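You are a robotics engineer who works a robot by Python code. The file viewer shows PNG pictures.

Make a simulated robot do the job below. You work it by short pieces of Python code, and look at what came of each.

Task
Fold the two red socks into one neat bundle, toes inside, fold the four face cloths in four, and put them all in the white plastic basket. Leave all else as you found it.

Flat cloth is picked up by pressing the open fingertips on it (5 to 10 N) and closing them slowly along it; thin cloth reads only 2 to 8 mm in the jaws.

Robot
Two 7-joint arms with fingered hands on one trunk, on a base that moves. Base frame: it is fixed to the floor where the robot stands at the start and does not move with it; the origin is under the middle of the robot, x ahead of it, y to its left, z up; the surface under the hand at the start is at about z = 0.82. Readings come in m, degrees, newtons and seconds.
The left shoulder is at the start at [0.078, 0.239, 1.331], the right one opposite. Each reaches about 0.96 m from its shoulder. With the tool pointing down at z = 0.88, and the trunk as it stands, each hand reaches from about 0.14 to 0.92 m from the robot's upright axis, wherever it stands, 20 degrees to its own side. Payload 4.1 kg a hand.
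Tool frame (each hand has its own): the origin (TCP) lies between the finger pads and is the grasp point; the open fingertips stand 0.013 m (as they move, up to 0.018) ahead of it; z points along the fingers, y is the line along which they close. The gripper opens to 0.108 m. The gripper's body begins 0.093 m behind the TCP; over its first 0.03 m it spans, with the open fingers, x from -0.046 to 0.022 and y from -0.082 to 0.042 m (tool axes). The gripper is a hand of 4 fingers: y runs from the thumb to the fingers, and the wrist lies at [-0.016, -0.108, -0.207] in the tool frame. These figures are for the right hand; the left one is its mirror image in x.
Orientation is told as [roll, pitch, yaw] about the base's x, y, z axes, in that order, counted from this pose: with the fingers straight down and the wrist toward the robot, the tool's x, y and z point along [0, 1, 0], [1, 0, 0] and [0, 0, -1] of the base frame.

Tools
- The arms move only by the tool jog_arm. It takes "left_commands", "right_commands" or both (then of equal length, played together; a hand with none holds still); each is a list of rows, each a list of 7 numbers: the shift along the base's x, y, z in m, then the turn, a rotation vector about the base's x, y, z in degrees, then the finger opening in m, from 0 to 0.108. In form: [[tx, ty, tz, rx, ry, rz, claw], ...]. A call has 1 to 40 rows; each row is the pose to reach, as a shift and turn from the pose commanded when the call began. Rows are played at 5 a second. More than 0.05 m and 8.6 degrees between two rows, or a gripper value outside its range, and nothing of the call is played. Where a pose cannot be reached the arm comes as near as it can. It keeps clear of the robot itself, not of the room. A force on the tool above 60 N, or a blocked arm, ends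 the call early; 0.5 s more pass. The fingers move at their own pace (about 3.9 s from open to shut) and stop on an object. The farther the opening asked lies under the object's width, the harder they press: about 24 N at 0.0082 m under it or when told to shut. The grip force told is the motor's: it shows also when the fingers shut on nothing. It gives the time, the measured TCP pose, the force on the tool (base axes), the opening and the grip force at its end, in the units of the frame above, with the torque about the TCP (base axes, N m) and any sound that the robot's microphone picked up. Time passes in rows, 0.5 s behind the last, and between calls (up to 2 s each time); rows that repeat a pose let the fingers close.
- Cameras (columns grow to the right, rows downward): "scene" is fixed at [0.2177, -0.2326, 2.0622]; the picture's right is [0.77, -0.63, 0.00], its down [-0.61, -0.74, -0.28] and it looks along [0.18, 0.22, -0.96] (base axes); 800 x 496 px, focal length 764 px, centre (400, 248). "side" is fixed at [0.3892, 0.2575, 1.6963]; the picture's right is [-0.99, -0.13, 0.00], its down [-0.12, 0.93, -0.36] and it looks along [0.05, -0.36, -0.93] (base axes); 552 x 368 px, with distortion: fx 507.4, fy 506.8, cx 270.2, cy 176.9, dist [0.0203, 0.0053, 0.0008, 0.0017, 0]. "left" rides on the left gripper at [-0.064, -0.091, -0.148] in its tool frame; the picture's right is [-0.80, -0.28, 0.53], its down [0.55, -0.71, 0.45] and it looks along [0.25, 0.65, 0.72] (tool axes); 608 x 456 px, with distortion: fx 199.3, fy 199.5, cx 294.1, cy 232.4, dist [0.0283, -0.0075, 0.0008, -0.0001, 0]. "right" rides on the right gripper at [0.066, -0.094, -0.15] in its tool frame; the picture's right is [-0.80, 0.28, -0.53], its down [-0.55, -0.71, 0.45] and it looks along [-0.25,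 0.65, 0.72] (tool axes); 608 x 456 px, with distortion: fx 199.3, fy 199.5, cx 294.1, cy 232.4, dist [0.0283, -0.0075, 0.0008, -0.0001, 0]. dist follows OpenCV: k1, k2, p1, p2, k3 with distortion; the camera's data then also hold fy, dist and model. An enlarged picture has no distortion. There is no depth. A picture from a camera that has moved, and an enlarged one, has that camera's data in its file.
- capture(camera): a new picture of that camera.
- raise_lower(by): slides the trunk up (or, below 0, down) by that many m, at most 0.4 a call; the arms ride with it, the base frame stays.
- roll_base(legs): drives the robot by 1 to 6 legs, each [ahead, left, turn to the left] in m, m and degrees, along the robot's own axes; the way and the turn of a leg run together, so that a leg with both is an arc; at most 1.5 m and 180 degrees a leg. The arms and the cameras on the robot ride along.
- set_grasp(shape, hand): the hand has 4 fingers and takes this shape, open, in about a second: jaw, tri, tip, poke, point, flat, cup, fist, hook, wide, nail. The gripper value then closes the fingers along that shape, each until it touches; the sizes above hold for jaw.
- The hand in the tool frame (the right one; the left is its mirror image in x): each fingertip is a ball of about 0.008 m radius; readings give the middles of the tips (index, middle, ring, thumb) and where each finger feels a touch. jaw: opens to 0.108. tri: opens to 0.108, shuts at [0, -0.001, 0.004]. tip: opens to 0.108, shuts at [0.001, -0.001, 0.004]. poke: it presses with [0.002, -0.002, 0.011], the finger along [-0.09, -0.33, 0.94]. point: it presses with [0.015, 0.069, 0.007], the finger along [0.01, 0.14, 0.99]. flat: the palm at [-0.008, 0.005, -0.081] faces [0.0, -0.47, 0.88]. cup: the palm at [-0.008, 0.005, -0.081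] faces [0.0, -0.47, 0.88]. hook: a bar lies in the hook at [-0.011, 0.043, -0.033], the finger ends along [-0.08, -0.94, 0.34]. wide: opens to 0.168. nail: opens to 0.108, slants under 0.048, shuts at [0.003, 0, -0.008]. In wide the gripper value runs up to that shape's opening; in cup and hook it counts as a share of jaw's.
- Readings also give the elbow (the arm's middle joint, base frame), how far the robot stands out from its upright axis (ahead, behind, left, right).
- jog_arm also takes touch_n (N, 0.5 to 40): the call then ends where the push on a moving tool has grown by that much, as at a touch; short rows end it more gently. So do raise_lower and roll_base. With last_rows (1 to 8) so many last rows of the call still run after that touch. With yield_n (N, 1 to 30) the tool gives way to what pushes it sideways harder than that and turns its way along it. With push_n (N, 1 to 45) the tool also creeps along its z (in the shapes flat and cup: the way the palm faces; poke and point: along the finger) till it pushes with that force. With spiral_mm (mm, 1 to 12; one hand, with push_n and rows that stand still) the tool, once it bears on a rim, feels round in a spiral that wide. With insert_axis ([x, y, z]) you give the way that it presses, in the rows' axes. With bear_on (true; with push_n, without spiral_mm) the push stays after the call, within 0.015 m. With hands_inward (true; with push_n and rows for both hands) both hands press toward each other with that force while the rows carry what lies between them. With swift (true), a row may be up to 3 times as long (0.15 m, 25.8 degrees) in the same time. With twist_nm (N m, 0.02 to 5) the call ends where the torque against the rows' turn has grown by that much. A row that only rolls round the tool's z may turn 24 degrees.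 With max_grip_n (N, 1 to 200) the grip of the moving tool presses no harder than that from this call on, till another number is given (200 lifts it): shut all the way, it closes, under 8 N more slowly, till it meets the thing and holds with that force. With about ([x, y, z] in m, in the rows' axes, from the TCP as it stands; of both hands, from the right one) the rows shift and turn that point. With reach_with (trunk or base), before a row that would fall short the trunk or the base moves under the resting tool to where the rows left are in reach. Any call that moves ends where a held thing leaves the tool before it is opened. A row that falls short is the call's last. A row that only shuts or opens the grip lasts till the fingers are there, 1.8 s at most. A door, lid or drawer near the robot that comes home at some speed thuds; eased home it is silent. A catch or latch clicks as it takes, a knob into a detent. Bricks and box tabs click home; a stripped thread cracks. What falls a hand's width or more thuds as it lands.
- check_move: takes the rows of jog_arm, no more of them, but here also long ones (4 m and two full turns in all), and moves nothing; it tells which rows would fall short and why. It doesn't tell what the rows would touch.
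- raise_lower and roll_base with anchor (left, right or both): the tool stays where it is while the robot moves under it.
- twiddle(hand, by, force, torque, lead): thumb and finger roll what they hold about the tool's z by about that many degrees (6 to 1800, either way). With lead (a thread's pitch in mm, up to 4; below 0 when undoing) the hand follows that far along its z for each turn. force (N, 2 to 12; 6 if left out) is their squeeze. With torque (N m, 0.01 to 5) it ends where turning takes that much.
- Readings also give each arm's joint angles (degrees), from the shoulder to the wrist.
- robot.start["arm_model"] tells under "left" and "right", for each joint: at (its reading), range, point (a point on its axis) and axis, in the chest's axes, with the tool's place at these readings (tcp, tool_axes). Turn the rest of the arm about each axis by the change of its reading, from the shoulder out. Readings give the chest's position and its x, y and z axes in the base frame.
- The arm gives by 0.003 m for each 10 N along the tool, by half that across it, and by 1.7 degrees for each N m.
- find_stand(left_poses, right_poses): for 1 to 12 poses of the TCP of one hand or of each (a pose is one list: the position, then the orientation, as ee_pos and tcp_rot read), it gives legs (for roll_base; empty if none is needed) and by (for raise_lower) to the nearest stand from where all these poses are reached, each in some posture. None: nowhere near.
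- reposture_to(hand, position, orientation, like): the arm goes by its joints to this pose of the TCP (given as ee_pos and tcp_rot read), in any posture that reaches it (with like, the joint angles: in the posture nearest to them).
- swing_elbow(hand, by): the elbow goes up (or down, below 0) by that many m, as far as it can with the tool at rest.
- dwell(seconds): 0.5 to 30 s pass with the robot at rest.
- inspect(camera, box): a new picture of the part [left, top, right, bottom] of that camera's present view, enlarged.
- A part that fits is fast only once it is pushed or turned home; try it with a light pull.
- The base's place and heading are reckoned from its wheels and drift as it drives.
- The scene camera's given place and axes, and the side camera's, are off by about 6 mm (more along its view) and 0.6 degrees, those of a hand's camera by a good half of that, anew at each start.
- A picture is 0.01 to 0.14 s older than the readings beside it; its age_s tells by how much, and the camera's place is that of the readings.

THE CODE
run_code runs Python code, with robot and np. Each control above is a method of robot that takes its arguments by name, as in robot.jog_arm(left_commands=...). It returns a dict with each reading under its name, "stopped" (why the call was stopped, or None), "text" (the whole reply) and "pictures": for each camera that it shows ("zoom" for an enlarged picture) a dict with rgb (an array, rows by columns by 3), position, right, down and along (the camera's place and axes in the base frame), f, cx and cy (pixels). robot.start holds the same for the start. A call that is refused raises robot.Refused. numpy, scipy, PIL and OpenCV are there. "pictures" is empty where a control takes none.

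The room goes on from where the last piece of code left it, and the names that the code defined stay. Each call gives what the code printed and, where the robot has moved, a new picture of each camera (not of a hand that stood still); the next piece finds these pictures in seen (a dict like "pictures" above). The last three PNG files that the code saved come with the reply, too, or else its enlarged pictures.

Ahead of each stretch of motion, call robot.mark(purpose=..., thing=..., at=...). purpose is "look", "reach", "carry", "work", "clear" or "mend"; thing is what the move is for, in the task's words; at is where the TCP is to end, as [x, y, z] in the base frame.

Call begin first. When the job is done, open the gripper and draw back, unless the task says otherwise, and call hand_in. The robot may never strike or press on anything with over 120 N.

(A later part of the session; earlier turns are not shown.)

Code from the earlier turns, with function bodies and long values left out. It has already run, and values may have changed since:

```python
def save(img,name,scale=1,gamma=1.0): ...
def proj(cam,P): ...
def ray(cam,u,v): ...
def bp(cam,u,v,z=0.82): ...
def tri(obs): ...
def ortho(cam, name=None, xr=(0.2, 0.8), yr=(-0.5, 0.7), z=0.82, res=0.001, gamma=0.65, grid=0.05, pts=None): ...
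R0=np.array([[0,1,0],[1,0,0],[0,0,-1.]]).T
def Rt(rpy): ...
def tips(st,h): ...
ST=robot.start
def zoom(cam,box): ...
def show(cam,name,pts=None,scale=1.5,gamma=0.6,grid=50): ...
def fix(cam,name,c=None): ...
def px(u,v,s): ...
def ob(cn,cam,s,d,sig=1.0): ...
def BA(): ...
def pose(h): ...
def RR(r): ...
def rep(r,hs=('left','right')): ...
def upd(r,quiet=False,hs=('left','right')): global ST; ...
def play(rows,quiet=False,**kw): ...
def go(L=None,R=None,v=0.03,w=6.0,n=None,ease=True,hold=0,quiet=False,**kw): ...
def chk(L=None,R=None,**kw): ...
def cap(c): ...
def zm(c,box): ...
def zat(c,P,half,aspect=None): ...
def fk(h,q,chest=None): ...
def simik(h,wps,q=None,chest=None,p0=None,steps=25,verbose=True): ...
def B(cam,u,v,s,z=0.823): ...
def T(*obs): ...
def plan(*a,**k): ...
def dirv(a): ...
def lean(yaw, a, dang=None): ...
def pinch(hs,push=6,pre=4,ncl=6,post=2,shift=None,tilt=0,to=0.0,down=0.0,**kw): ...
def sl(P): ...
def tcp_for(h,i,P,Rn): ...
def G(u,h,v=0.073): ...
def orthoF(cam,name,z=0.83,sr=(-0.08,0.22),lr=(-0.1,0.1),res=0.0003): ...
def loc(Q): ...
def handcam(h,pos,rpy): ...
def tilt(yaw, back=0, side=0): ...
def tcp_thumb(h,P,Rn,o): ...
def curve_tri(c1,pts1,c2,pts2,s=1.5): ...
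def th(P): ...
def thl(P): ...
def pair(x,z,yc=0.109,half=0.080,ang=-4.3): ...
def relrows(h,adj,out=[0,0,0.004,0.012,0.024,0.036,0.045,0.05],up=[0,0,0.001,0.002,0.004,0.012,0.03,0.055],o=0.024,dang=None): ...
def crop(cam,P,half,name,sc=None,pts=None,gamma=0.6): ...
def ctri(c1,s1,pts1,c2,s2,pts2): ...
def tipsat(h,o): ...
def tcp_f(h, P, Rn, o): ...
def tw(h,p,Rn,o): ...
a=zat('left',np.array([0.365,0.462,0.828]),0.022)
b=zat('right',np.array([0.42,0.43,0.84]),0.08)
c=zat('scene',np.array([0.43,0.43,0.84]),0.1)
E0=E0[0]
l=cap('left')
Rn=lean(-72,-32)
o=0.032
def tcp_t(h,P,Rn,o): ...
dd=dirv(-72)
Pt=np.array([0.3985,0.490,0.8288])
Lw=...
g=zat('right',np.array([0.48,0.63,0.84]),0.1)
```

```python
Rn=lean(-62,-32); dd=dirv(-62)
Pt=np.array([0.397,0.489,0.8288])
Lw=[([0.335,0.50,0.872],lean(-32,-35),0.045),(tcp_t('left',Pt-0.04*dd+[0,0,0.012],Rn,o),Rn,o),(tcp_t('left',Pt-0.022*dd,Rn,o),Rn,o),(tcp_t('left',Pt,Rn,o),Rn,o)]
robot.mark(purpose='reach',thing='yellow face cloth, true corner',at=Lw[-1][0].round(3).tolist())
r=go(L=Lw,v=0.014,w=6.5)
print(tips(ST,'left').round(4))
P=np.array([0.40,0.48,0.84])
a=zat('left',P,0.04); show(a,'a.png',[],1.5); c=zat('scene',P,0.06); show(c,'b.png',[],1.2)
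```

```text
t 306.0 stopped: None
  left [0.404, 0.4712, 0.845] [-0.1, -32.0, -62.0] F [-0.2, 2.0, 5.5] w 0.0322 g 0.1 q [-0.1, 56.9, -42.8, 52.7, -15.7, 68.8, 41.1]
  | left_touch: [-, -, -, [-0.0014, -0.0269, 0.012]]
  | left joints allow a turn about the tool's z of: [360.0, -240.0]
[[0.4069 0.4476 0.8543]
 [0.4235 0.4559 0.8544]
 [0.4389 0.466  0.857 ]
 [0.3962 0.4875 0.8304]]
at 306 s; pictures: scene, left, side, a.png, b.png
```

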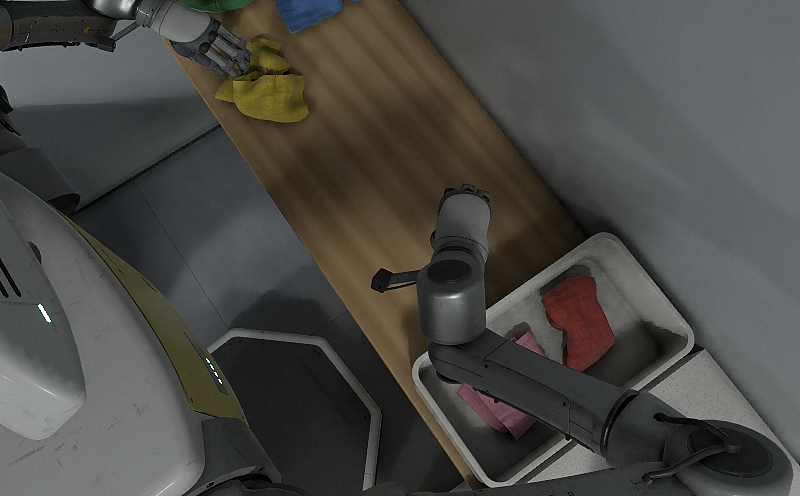

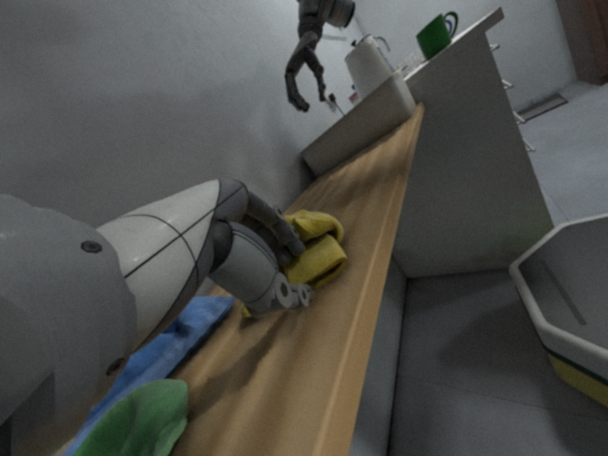

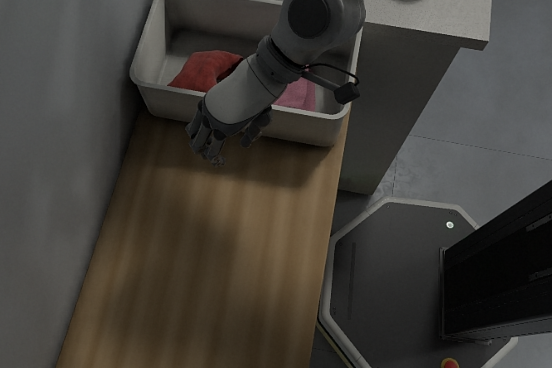

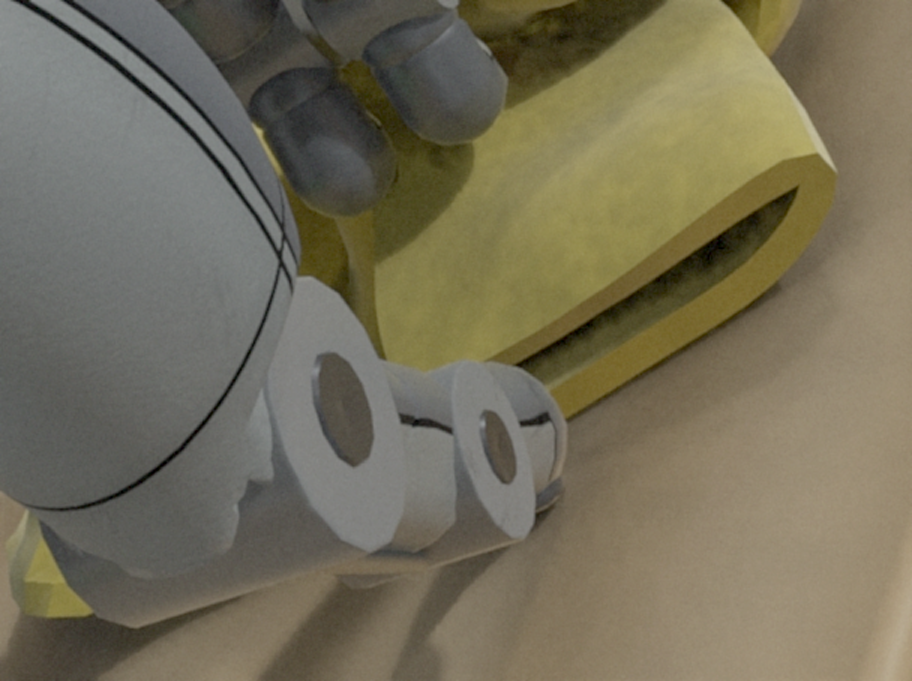

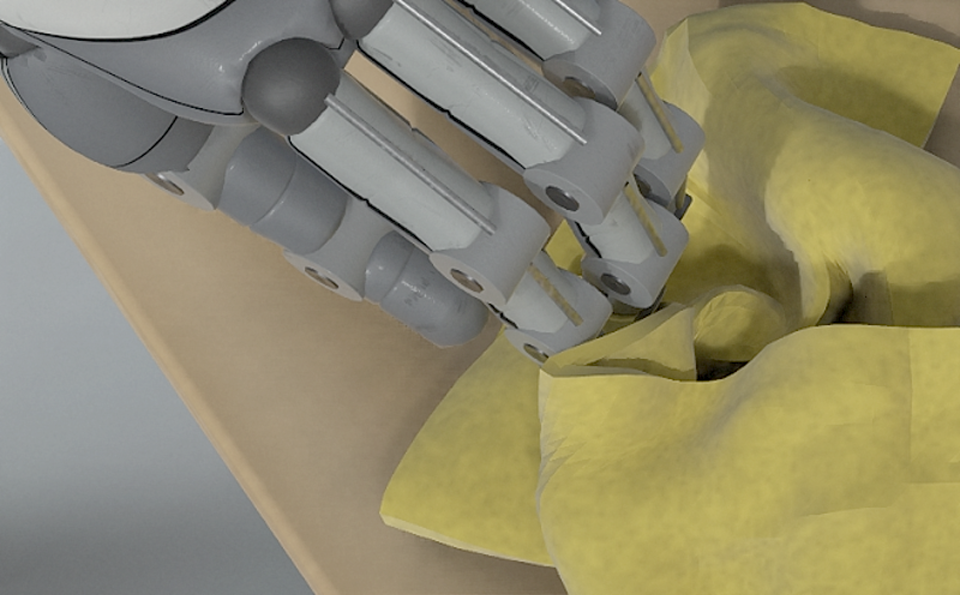

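```python
c=zat('scene',np.array([0.405,0.48,0.84]),0.035); show(c,'b.png',[],1.4,gamma=0.5)
ortho(c,'a.png',xr=(0.36,0.45),yr=(0.44,0.52),z=0.836,res=0.00012,grid=0.01,gamma=0.5)
print('top edge',[B(a,*q,1.5,z).round(3) for q in [(500,350),(640,270),(790,160)] for z in (0.832,0.838)])
print('low edge',[B(a,*q,1.5,0.82).round(3) for q in [(570,415),(700,335),(790,275)]])
print('far edge',[B(a,*q,1.5,0.84).round(3) for q in [(385,355),(375,280),(370,220)]])
```

```text
top edge [array([0.403, 0.473, 0.832]), array([0.394, 0.481, 0.838]), array([0.384, 0.464, 0.832]), array([0.377, 0.472, 0.838]), array([0.367, 0.451, 0.832]), array([0.361, 0.459, 0.838])]
low edge [array([0.4  , 0.473, 0.82 ]), array([0.384, 0.464, 0.82 ]), array([0.373, 0.456, 0.82 ])]
far edge [array([0.413, 0.479, 0.84 ]), array([0.425, 0.464, 0.84 ]), array([0.436, 0.449, 0.84 ])]
at 306 s; pictures: b.png, a.png
```

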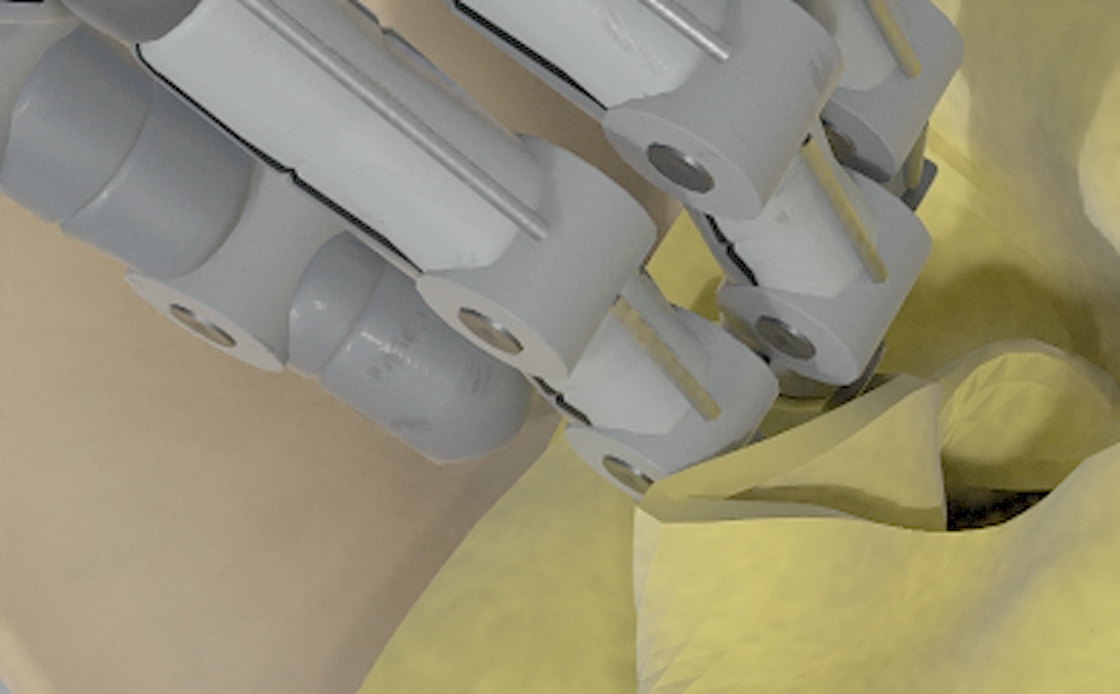

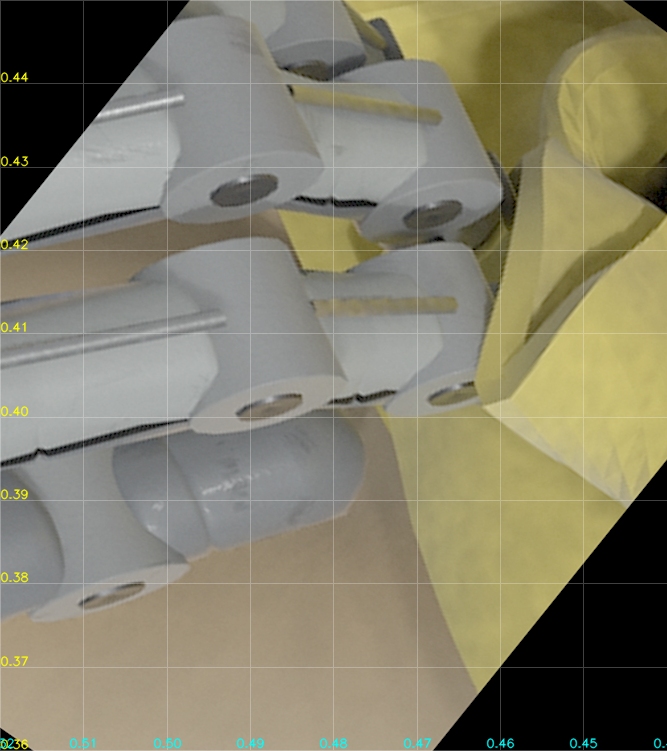

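```python
rows=np.zeros((11,7)); s=np.r_[np.linspace(0,1,8)[1:],1,1,1,1]
rows[:,6]=0.032*(1-s); rows[:,:3]=np.outer(s,0.005*dd+[0.002,0,0]); rows[:,2]=np.interp(s,[0,0.3,0.55,1],[0,0.001,0.0005,-0.004])
r=play({'left':rows})
print(tips(ST,'left').round(4))
a=zat('left',P,0.04); show(a,'a.png',[],1.5); c=zat('scene',P,0.05); show(c,'b.png',[],1.2)
```

```text
t 308.6 stopped: stopped in row 10 (left hand): the held thing left the tool; the commanded pose is now the measured one
  left [0.4085, 0.4667, 0.8398] [-0.1, -32.2, -62.0] F [-0.2, -0.1, 2.9] w 0.0 g 0.1 q [0.7, 55.9, -43.3, 51.6, -15.8, 68.9, 40.9]
  | left_mean force: [-0.22, 0.2, 2.24]
  | right_mean force: [-0.32, -1.7, -0.86]
  | left joints allow a turn about the tool's z of: [360.0, -240.0]
  | stopped in row 10 (left hand): the held thing left the tool; the commanded pose is now the measured one
[[0.406  0.4512 0.841 ]
 [0.4206 0.4659 0.84  ]
 [0.4346 0.4752 0.8426]
 [0.4062 0.4667 0.8374]]
at 309 s; pictures: scene, left, side, a.png, b.png
```

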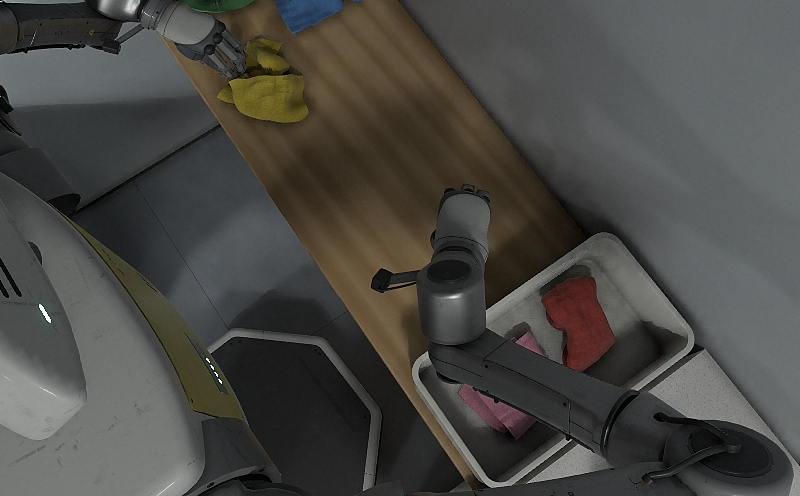

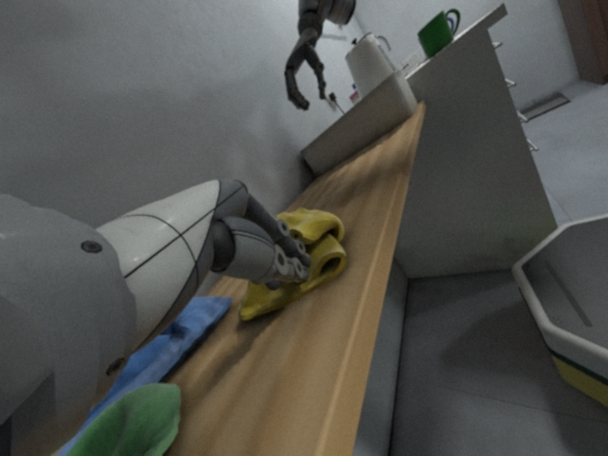

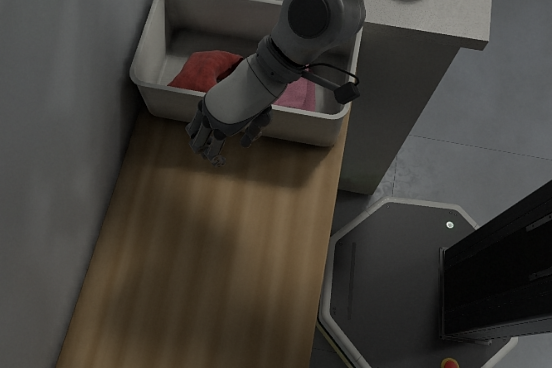

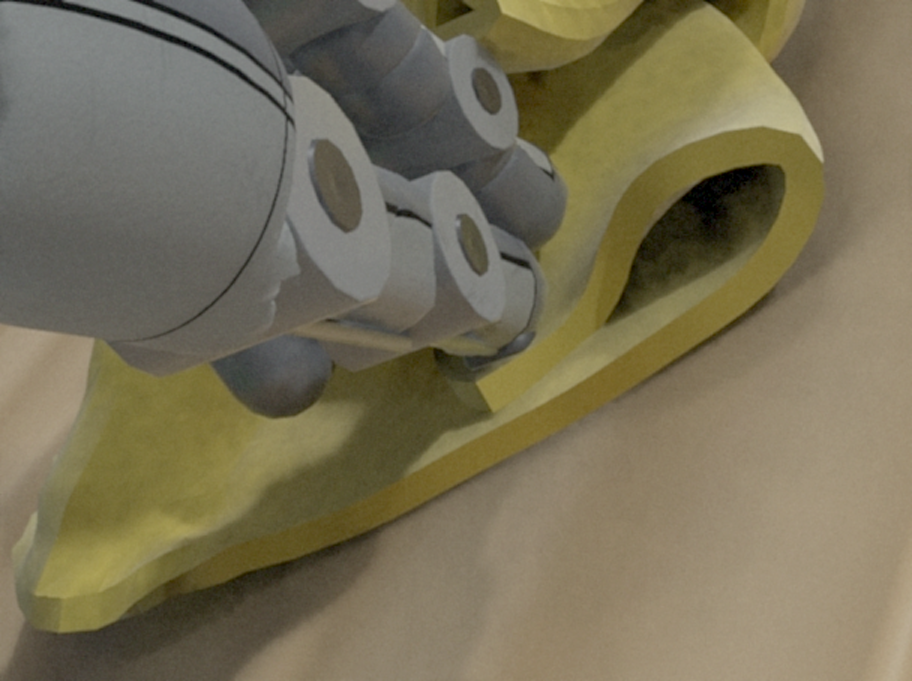

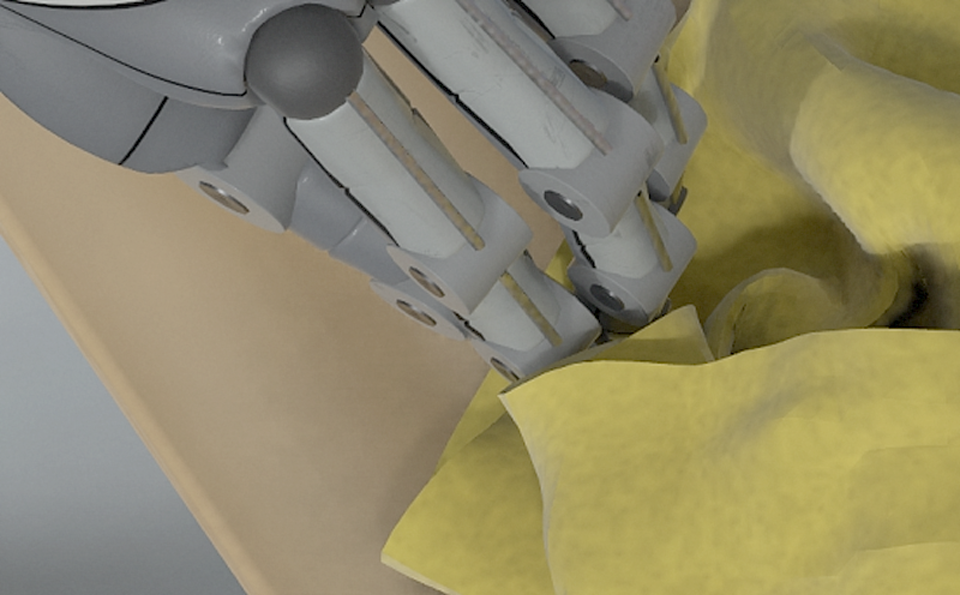

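```python
for z in (0.824,0.827): print(z,'tip',B(a,493,412,1.5,z).round(4),'far edge',B(a,437,352,1.5,z).round(4),'near edge',B(a,590,335,1.5,z).round(4))
print('tip top',B(a,478,380,1.5,0.829).round(4))
print('low edge',[B(a,*q,1.5,0.82).round(3) for q in [(380,530),(570,425),(700,345),(790,275)]])
show(a,'a.png',list(tips(ST,'left')),1.5)
```

```text
0.824 tip [0.4097 0.4748 0.824 ] far edge [0.4285 0.4608 0.824 ] near edge [0.3983 0.4641 0.824 ]
0.827 tip [0.4054 0.4781 0.827 ] far edge [0.4236 0.4646 0.827 ] near edge [0.3943 0.4678 0.827 ]
tip top [0.4085 0.4742 0.829 ]
low edge [array([0.426, 0.488, 0.82 ]), array([0.4  , 0.475, 0.82 ]), array([0.383, 0.465, 0.82 ]), array([0.373, 0.456, 0.82 ])]
at 309 s; pictures: a.png
```

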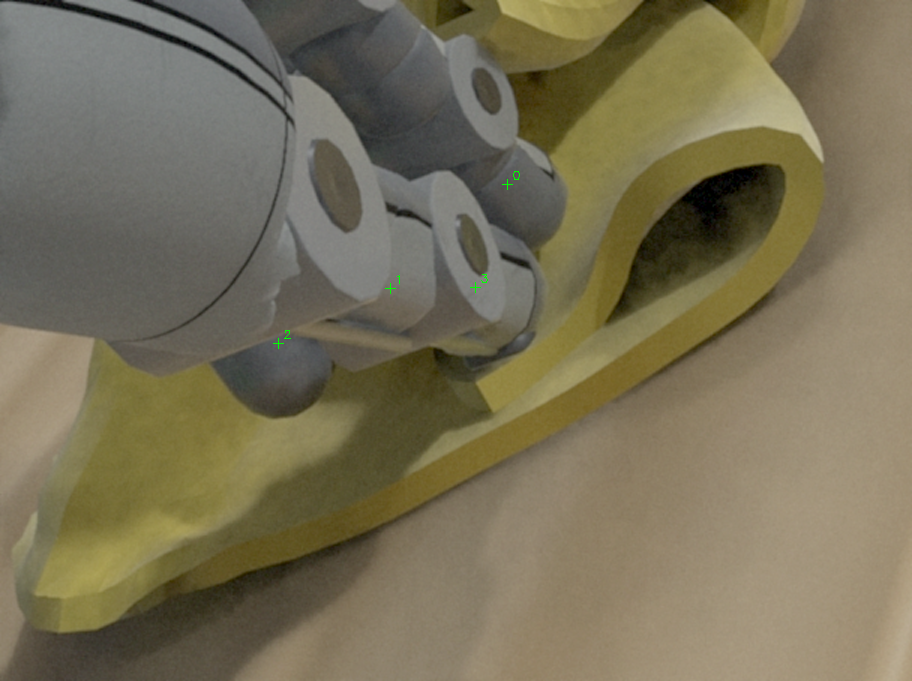

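```python
def rows_from(h,poses):
    p0,R_0=pose(h); out=[]
    for p,Rn,o in poses: out.append(np.r_[np.array(p)-p0,np.degrees((Rn*R_0.inv()).as_rotvec()),o])
    return np.array(out)
seq=[(0.0,-62,-32,0.8395),(0.013,-64,-31,0.841),(0.019,-67,-29,0.841),(0.024,-70,-26,0.840),(0.028,-74,-22,0.839),(0.028,-77,-17,0.838),(0.028,-79,-12,0.836),(0.028,-80,-8,0.834),(0.028,-80,-6,0.8315)]
poses=[]
for oo,yw,lz,z in seq:
    Rn=lean(yw,lz); poses.append((tcp_t('left',[0.4068,0.4675,z],Rn,oo),Rn,oo))
rows=rows_from('left',poses)
robot.mark(purpose='mend',thing='yellow face cloth: pinch the corner anew',at=poses[-1][0].round(3).tolist())
r=play({'left':rows})
print(tips(ST,'left').round(4))
P=np.array([0.408,0.45,0.835])
a=zat('left',P,0.04); show(a,'a.png',[],1.5)
```

```text
t 311.4 stopped: None
  left [0.4101, 0.4443, 0.8407] [0.2, -6.3, -79.9] F [0.2, 0.9, 10.4] w 0.0283 g 0.1 q [11.1, 67.1, -56.5, 69.1, -40.1, 50.8, 56.8]
  | left joints allow a turn about the tool's z of: [230.0, -220.0]
[[0.4056 0.4203 0.838 ]
 [0.424  0.424  0.8397]
 [0.4417 0.4279 0.8431]
 [0.4069 0.4667 0.8354]]
at 311 s; pictures: scene, left, side, a.png
```

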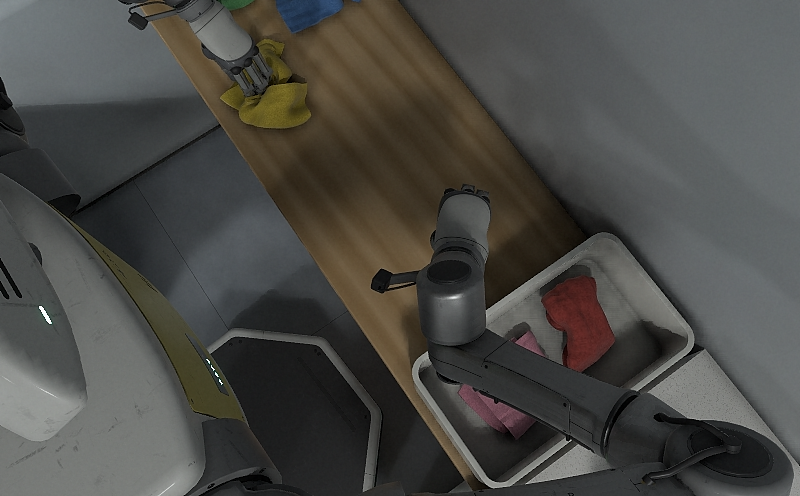

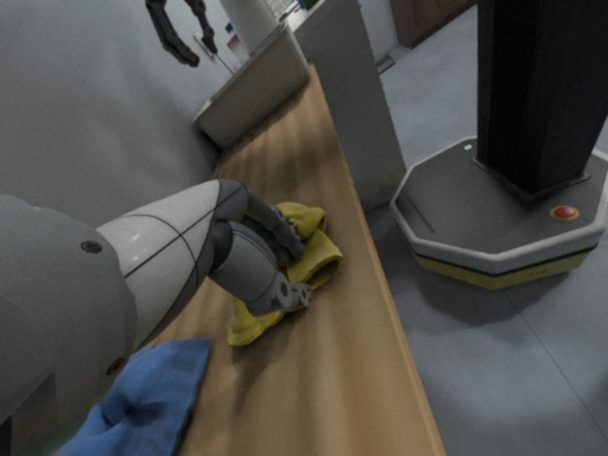

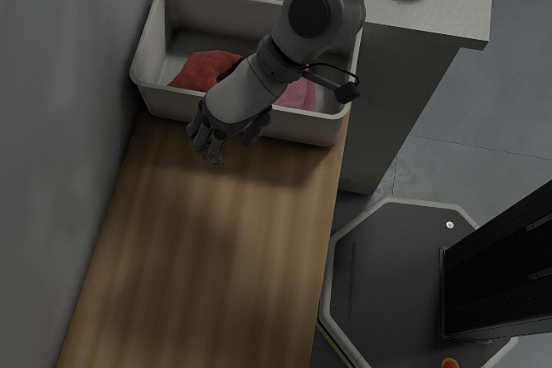

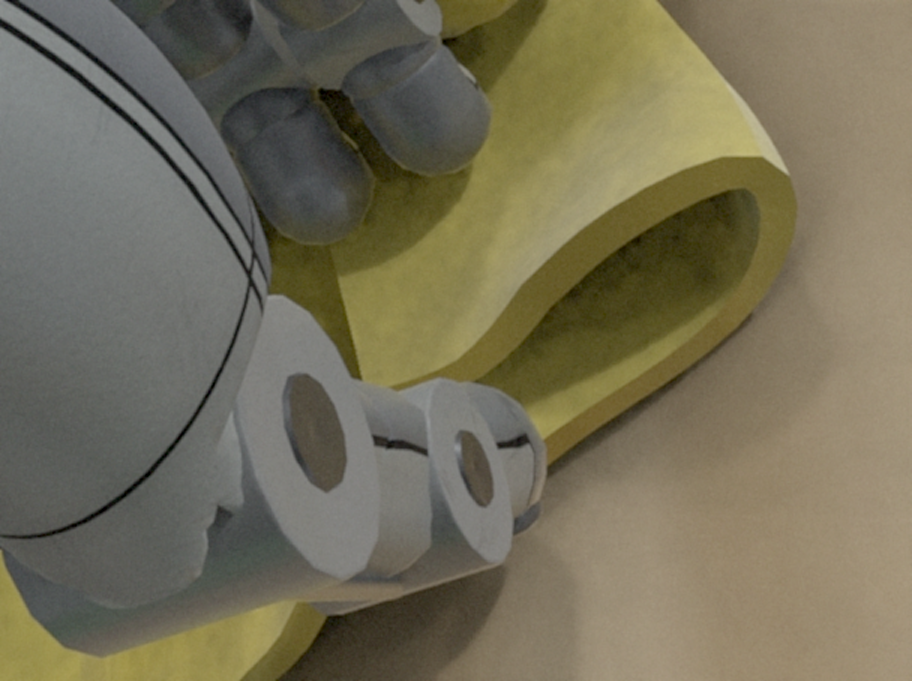

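```python
for z in (0.827,0.832): print(z,'tip',B(a,362,388,1.5,z).round(4),'edge',B(a,460,360,1.5,z).round(4))
print('low edge',[B(a,*q,1.5,0.82).round(3) for q in [(325,625),(550,470),(750,315)]])
# lean back about the index tip so the thumb comes down, then pinch with the hand following toward the thumb
pi_=tips(ST,'left')[0]
poses=[]
for lz,dz in [(-9,-0.0025),(-12,-0.0025),(-13,-0.003)]:
    Rn=lean(-80,lz); poses.append((tcp_for('left',0,pi_+[0,0,dz],Rn),Rn,0.028))
print(tw('left',poses[-1][0],poses[-1][1],0.028).round(4))
pc=np.array(ST['left_ee_pos'])
```

```text
0.827 tip [0.4272 0.4459 0.827 ] edge [0.4126 0.4474 0.827 ]
0.832 tip [0.4239 0.4491 0.832 ] edge [0.4098 0.4505 0.832 ]
low edge [array([0.44, 0.47, 0.82]), array([0.406, 0.461, 0.82 ]), array([0.378, 0.452, 0.82 ])]
[[0.4056 0.421  0.8363]
 [0.4234 0.4242 0.8363]
 [0.4405 0.4278 0.839 ]
 [0.4083 0.4663 0.8272]]
at 311 s; pictures: none, as the robot has not moved
```

```python
def tcp_i(h,i,P,Rn,o): return np.array(P)-(Rn.as_matrix()@R0)@tipsat(h,o)[i]
p0,R_0=pose('left'); pi0=tw('left',p0,R_0,0.028)[0]
poses=[]
for yw,lz,oo in [(-76,-8,0.028),(-72,-10,0.023),(-70,-12,0.018)]:
    Rn=lean(yw,lz); poses.append((tcp_i('left',0,pi0,Rn,oo),Rn,oo))
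print(tw('left',poses[-1][0],poses[-1][1],0.018).round(4))
r=play({'left':rows_from('left',poses)},quiet=True); print(tips(ST,'left').round(4),ST['left_force'])
a=zat('left',P,0.04); show(a,'a.png',[],1.5)
r=pinch(['left'],push=7,pre=1,ncl=4,post=4,shift=-0.003,tilt=-4)
print(tips(ST,'left').round(4))
b=zat('left',P,0.04); show(b,'b.png',[],1.5)
```

```text
[[0.4057 0.4209 0.8394]
 [0.4226 0.427  0.8394]
 [0.4388 0.4335 0.842 ]
 [0.4037 0.4568 0.8331]]
[[0.4021 0.4283 0.8368]
 [0.4193 0.4343 0.8383]
 [0.4367 0.4388 0.8395]
 [0.4018 0.4445 0.8363]] [-0.6, 1.1, 4.6]
t 315.6 stopped: None
  left [0.405, 0.4426, 0.8347] [-0.1, -15.7, -70.3] F [-0.4, 0.5, 5.3] w 0.0021 g 24.5 q [3.7, 63.3, -49.4, 66.1, -29.7, 52.7, 51.1]
  | left_mean force: [-0.09, 1.23, 4.94]
  | right_mean force: [-0.83, 0.94, 0.08]
  | left joints allow a turn about the tool's z of: [230.0, -220.0]
[[0.4042 0.4296 0.8333]
 [0.4147 0.4433 0.8346]
 [0.4311 0.4483 0.8359]
 [0.4017 0.4451 0.8331]]
at 316 s; pictures: scene, left, side, a.png, b.png
```

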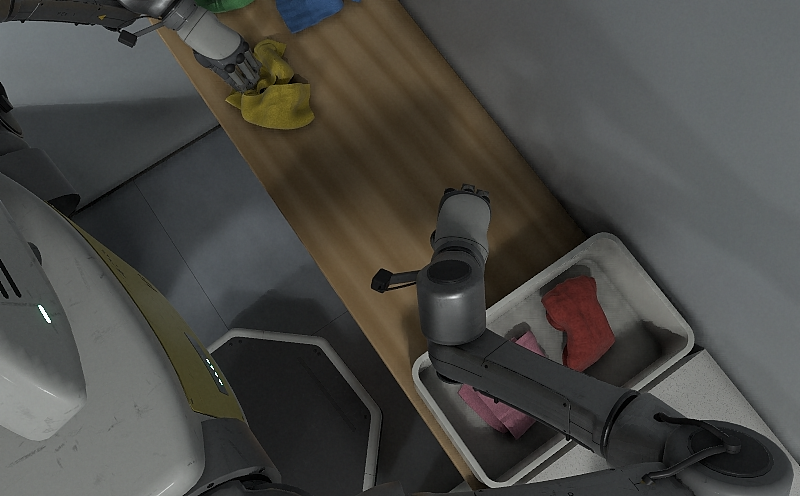

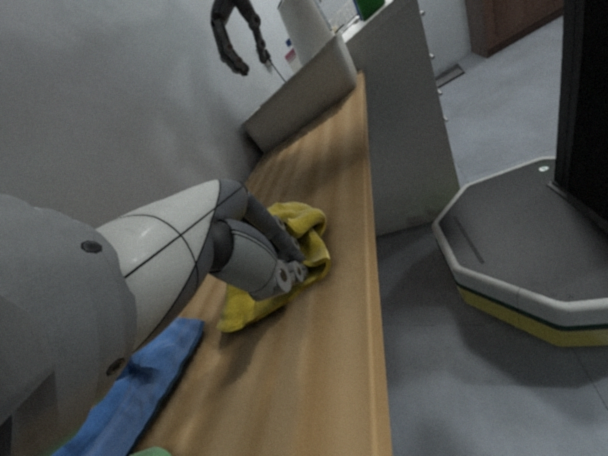

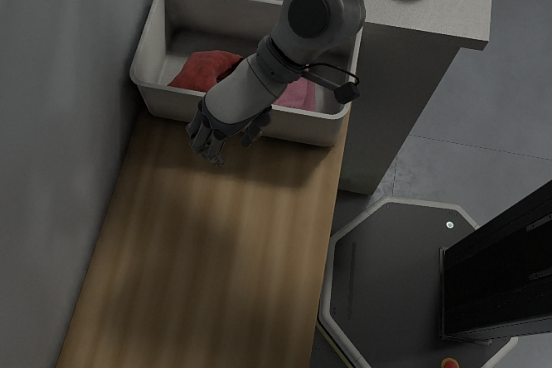

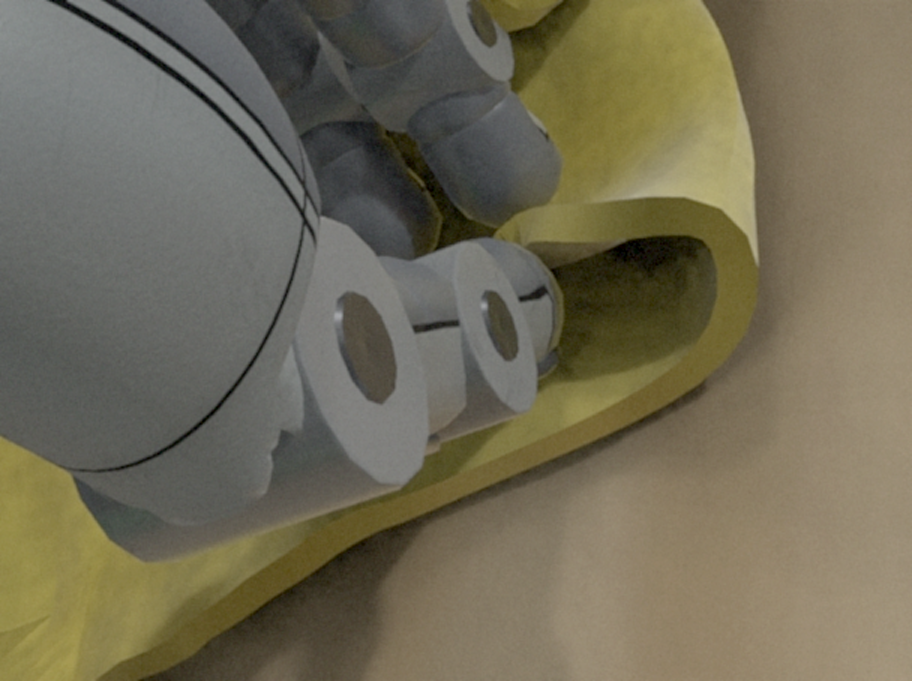

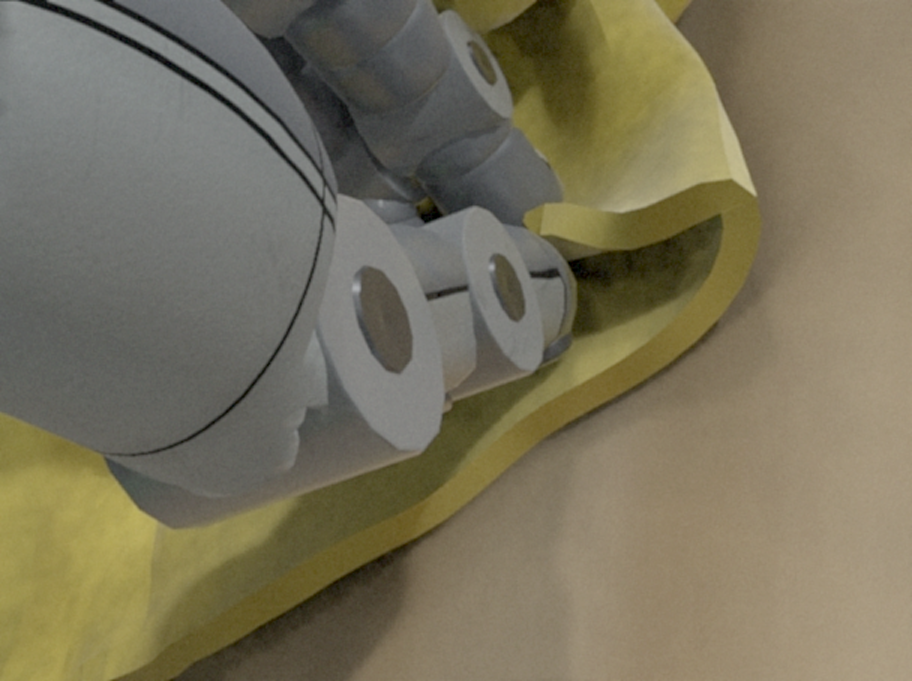

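```python
Lw=[([0.405,0.445,0.89],lean(-68,-15),0),([0.43,0.39,1.03],lean(-62,-12),0),([0.475,0.26,1.13],lean(-55,-10),0),([0.505,0.15,1.145],lean(-50,-10),0)]
rows=plan(Lw,None,0.022,6.0,None,True,0)
t=robot.check_move(left_commands=rows['left'].round(5).tolist())['text']; print(t[:200])
if 'every row is in reach' in t:
    robot.mark(purpose='carry',thing='yellow face cloth to the folding place',at=[0.505,0.15,1.145])
    r=play(rows)
    P=np.array([0.5,0.15,0.97])
    a=zat('left',P,0.15); b=zat('right',P,0.2); c=zat('scene',P,0.14)
    for k,n in ((a,'a'),(b,'b'),(c,'c')): show(k,n+'.png',[],1.5)
```

```text
every row is in reach
left fingertips at the last pose, as now bent (base frame): [[0.509, 0.137, 1.14], [0.515, 0.155, 1.143], [0.528, 0.166, 1.144], [0.503, 0.151, 1.142]]
t 317.9 stopped: stopped in row 3 (left hand): the held thing left the tool; the commanded pose is now the measured one
  left [0.4052, 0.4449, 0.8716] [-0.2, -15.1, -68.7] F [-0.2, 0.7, 0.6] w 0.0 g 24.1 q [31.3, 78.5, -100.1, 84.9, 17.7, 40.8, 22.8]
  | left joints allow a turn about the tool's z of: [230.0, -40.0]
  | stopped in row 3 (left hand): the held thing left the tool; the commanded pose is now the measured one
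at 318 s; pictures: scene, left, side, a.png, b.png, c.png
```

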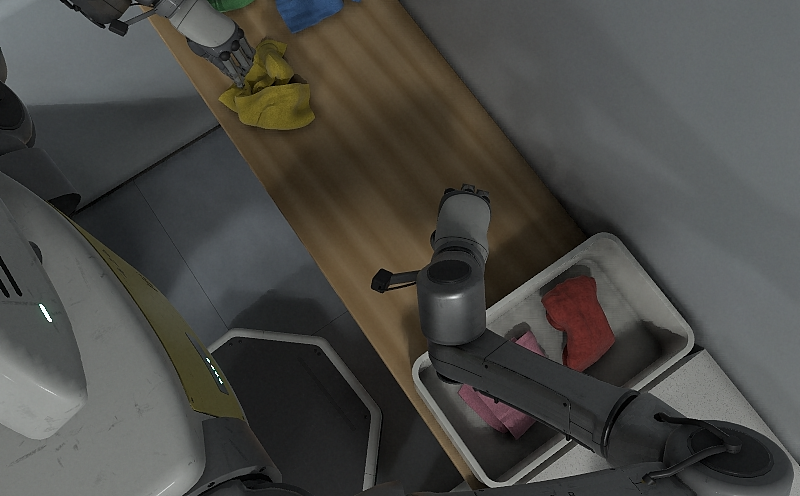

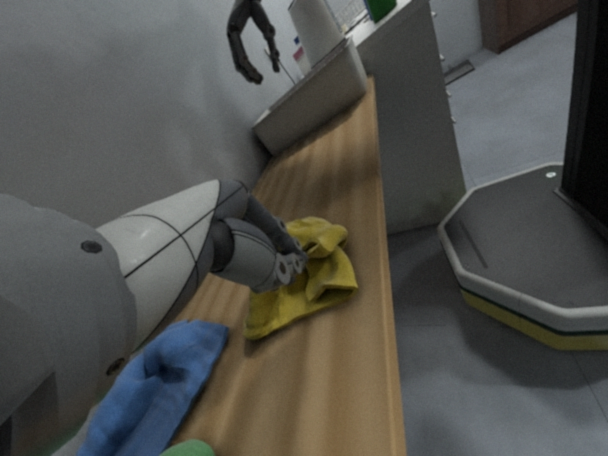

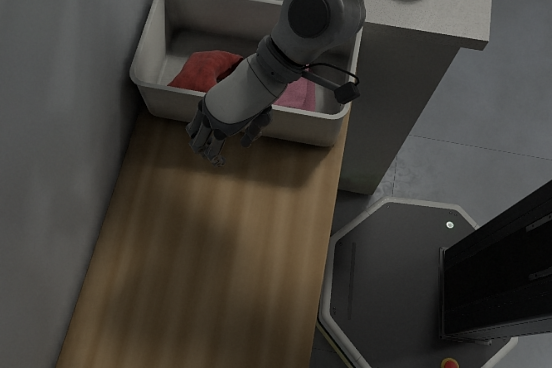

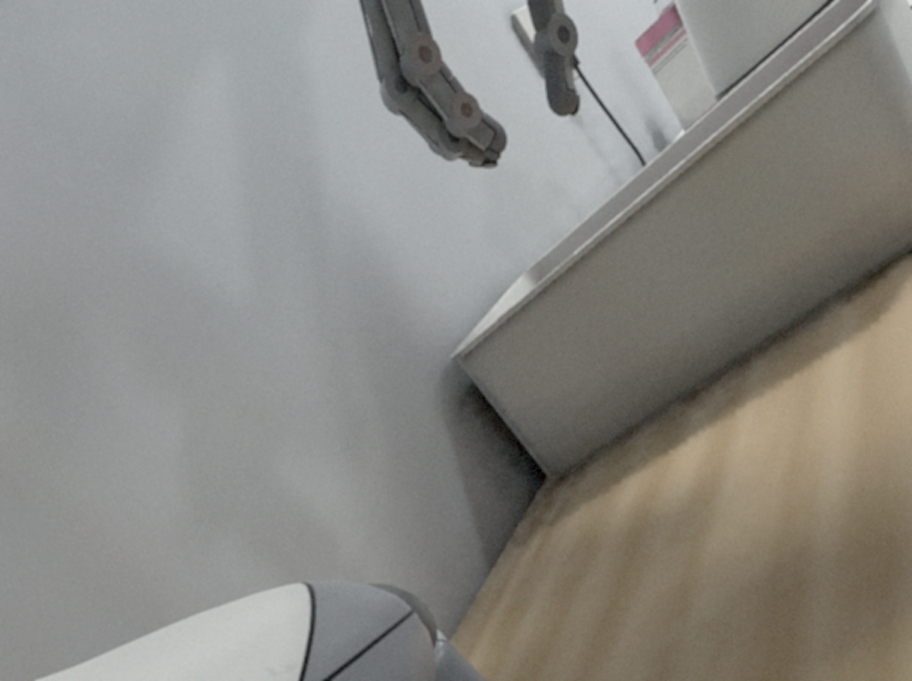

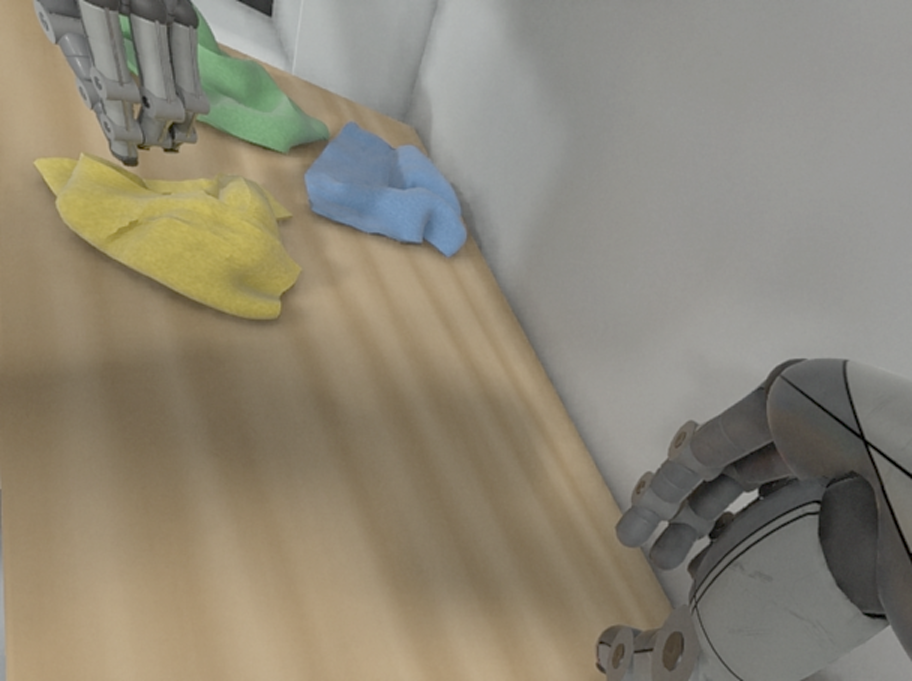

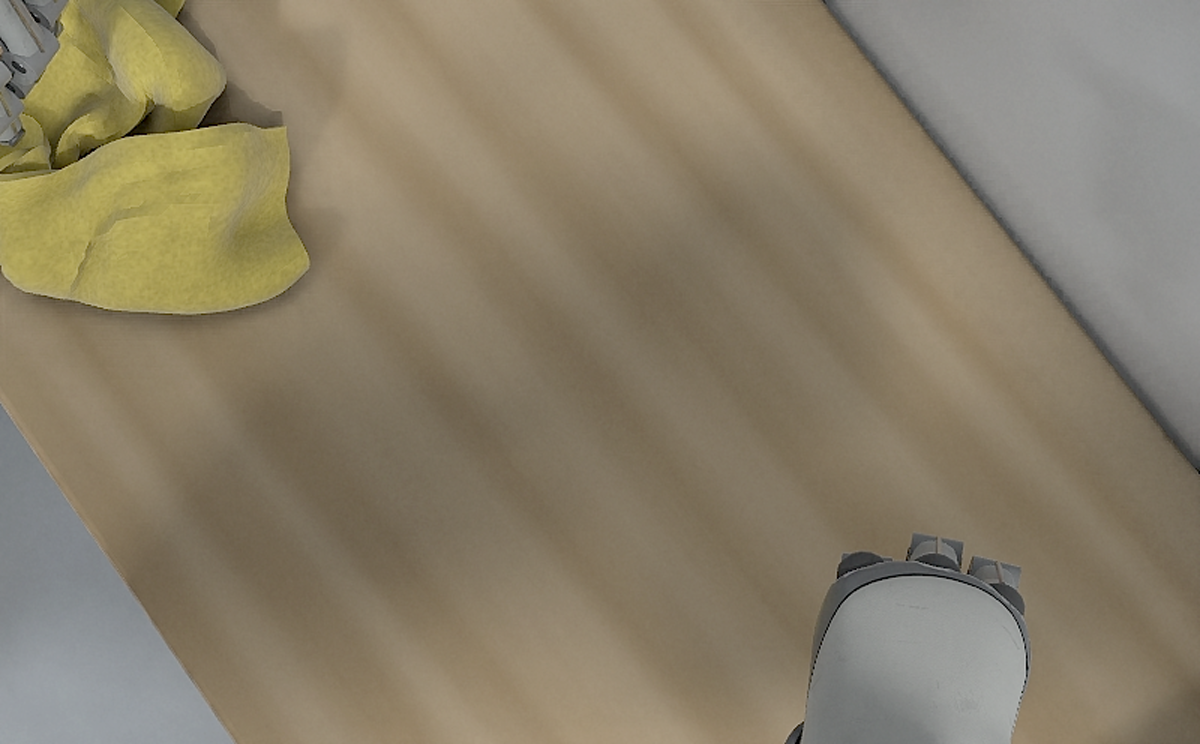

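```python
P=np.array([0.44,0.41,0.84])
a=zat('left',P,0.09); b=zat('scene',P,0.1); c=zat('right',P,0.08)
show(a,'a.png',[],1.6); show(b,'b.png',[],1.4); show(c,'c.png',[],1.6); print(ST['left_elbow'])
```

```text
[0.186, 0.599, 1.337]
at 318 s; pictures: a.png, b.png, c.png
```

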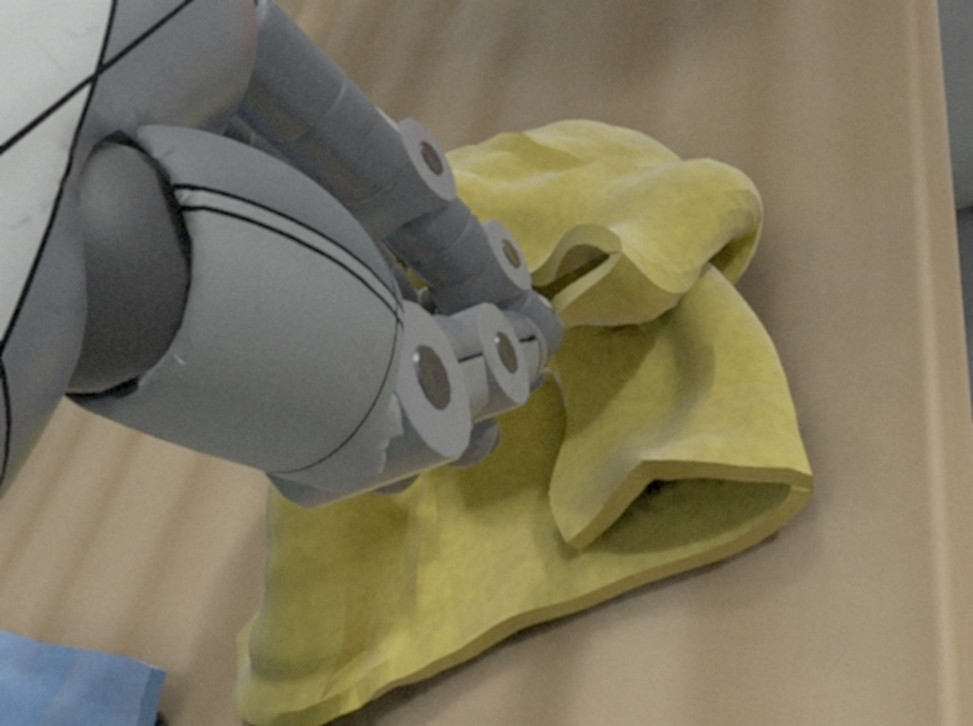

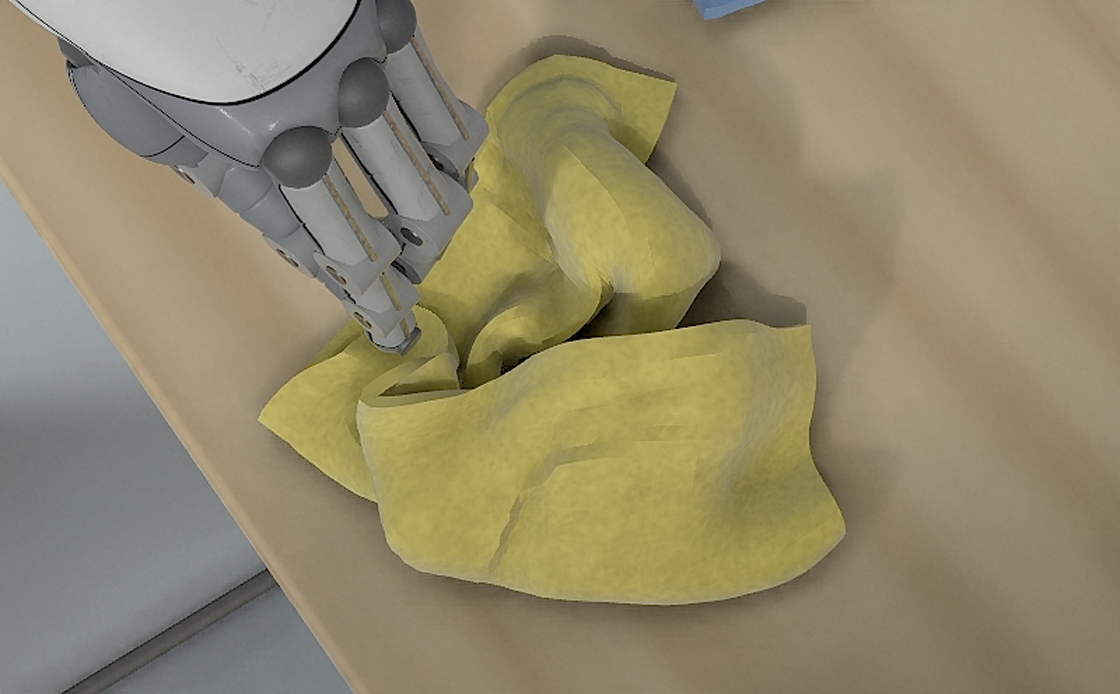

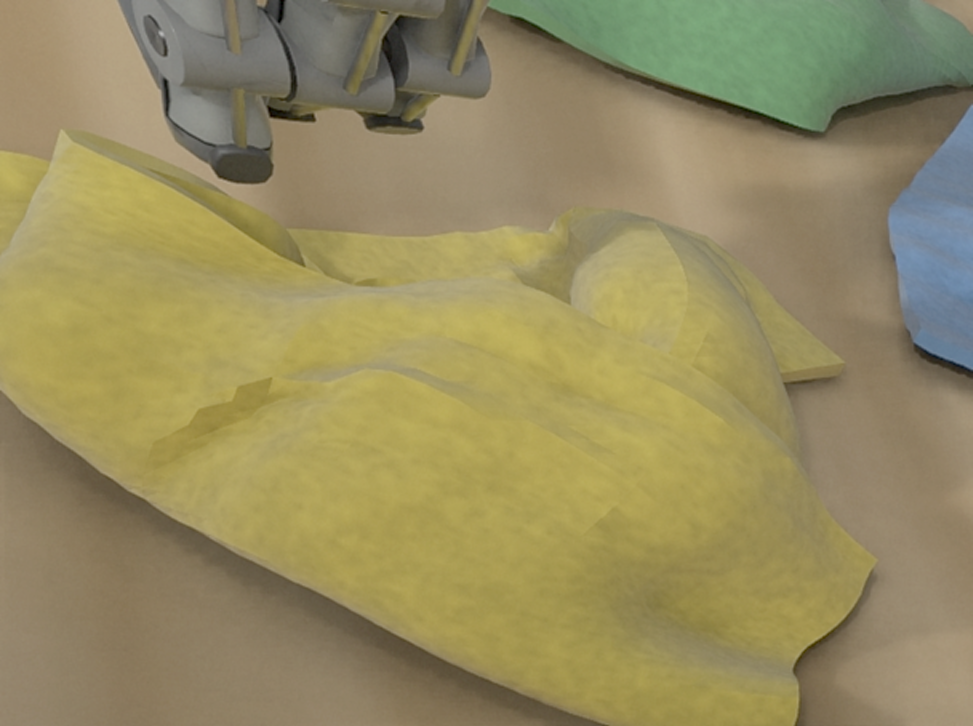

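```python
tip=B(a,578,549,1.6,0.8245); print('tip',tip)
print('C',T((a,811,480,1.6),(b,260,420,1.4)))
E=ctri(a,1.6,[(780,470),(720,462),(680,460),(645,461),(610,500)],b,1.4,[(260,420),(285,385),(310,368),(335,355),(360,337),(385,322),(415,305)])
print('far edge'); E=ctri(a,1.6,[(552,490),(560,450),(566,415),(557,372)],b,1.4,[(405,305),(425,308),(440,325),(447,350),(452,360)])
print('F1',T((a,600,228,1.6),(b,360,402,1.4),(c,65,131,1.6)))
ortho(b,'a.png',xr=(0.33,0.54),yr=(0.30,0.52),z=0.84,res=0.00025,grid=0.01)
```

```text
tip [0.4175 0.4526 0.8245]
C (array([0.3608, 0.4499, 0.8325]), np.float64(3.7))
(780, 470) [0.366 0.45  0.837] 0.2
(720, 462) [0.375 0.449 0.842] 0.0
(680, 460) [0.383 0.448 0.843] 0.1
(645, 461) [0.391 0.447 0.844] 0.1
(610, 500) [0.402 0.45  0.837] 0.1
far edge
(552, 490) [0.415 0.447 0.84 ] 0.0
(560, 450) [0.416 0.436 0.837] 0.0
(566, 415) [0.414 0.429 0.84 ] 0.0
(557, 372) [0.412 0.423 0.847] 0.0
F1 (array([0.3828, 0.4126, 0.8718]), np.float64(12.6))
at 318 s; pictures: a.png
```

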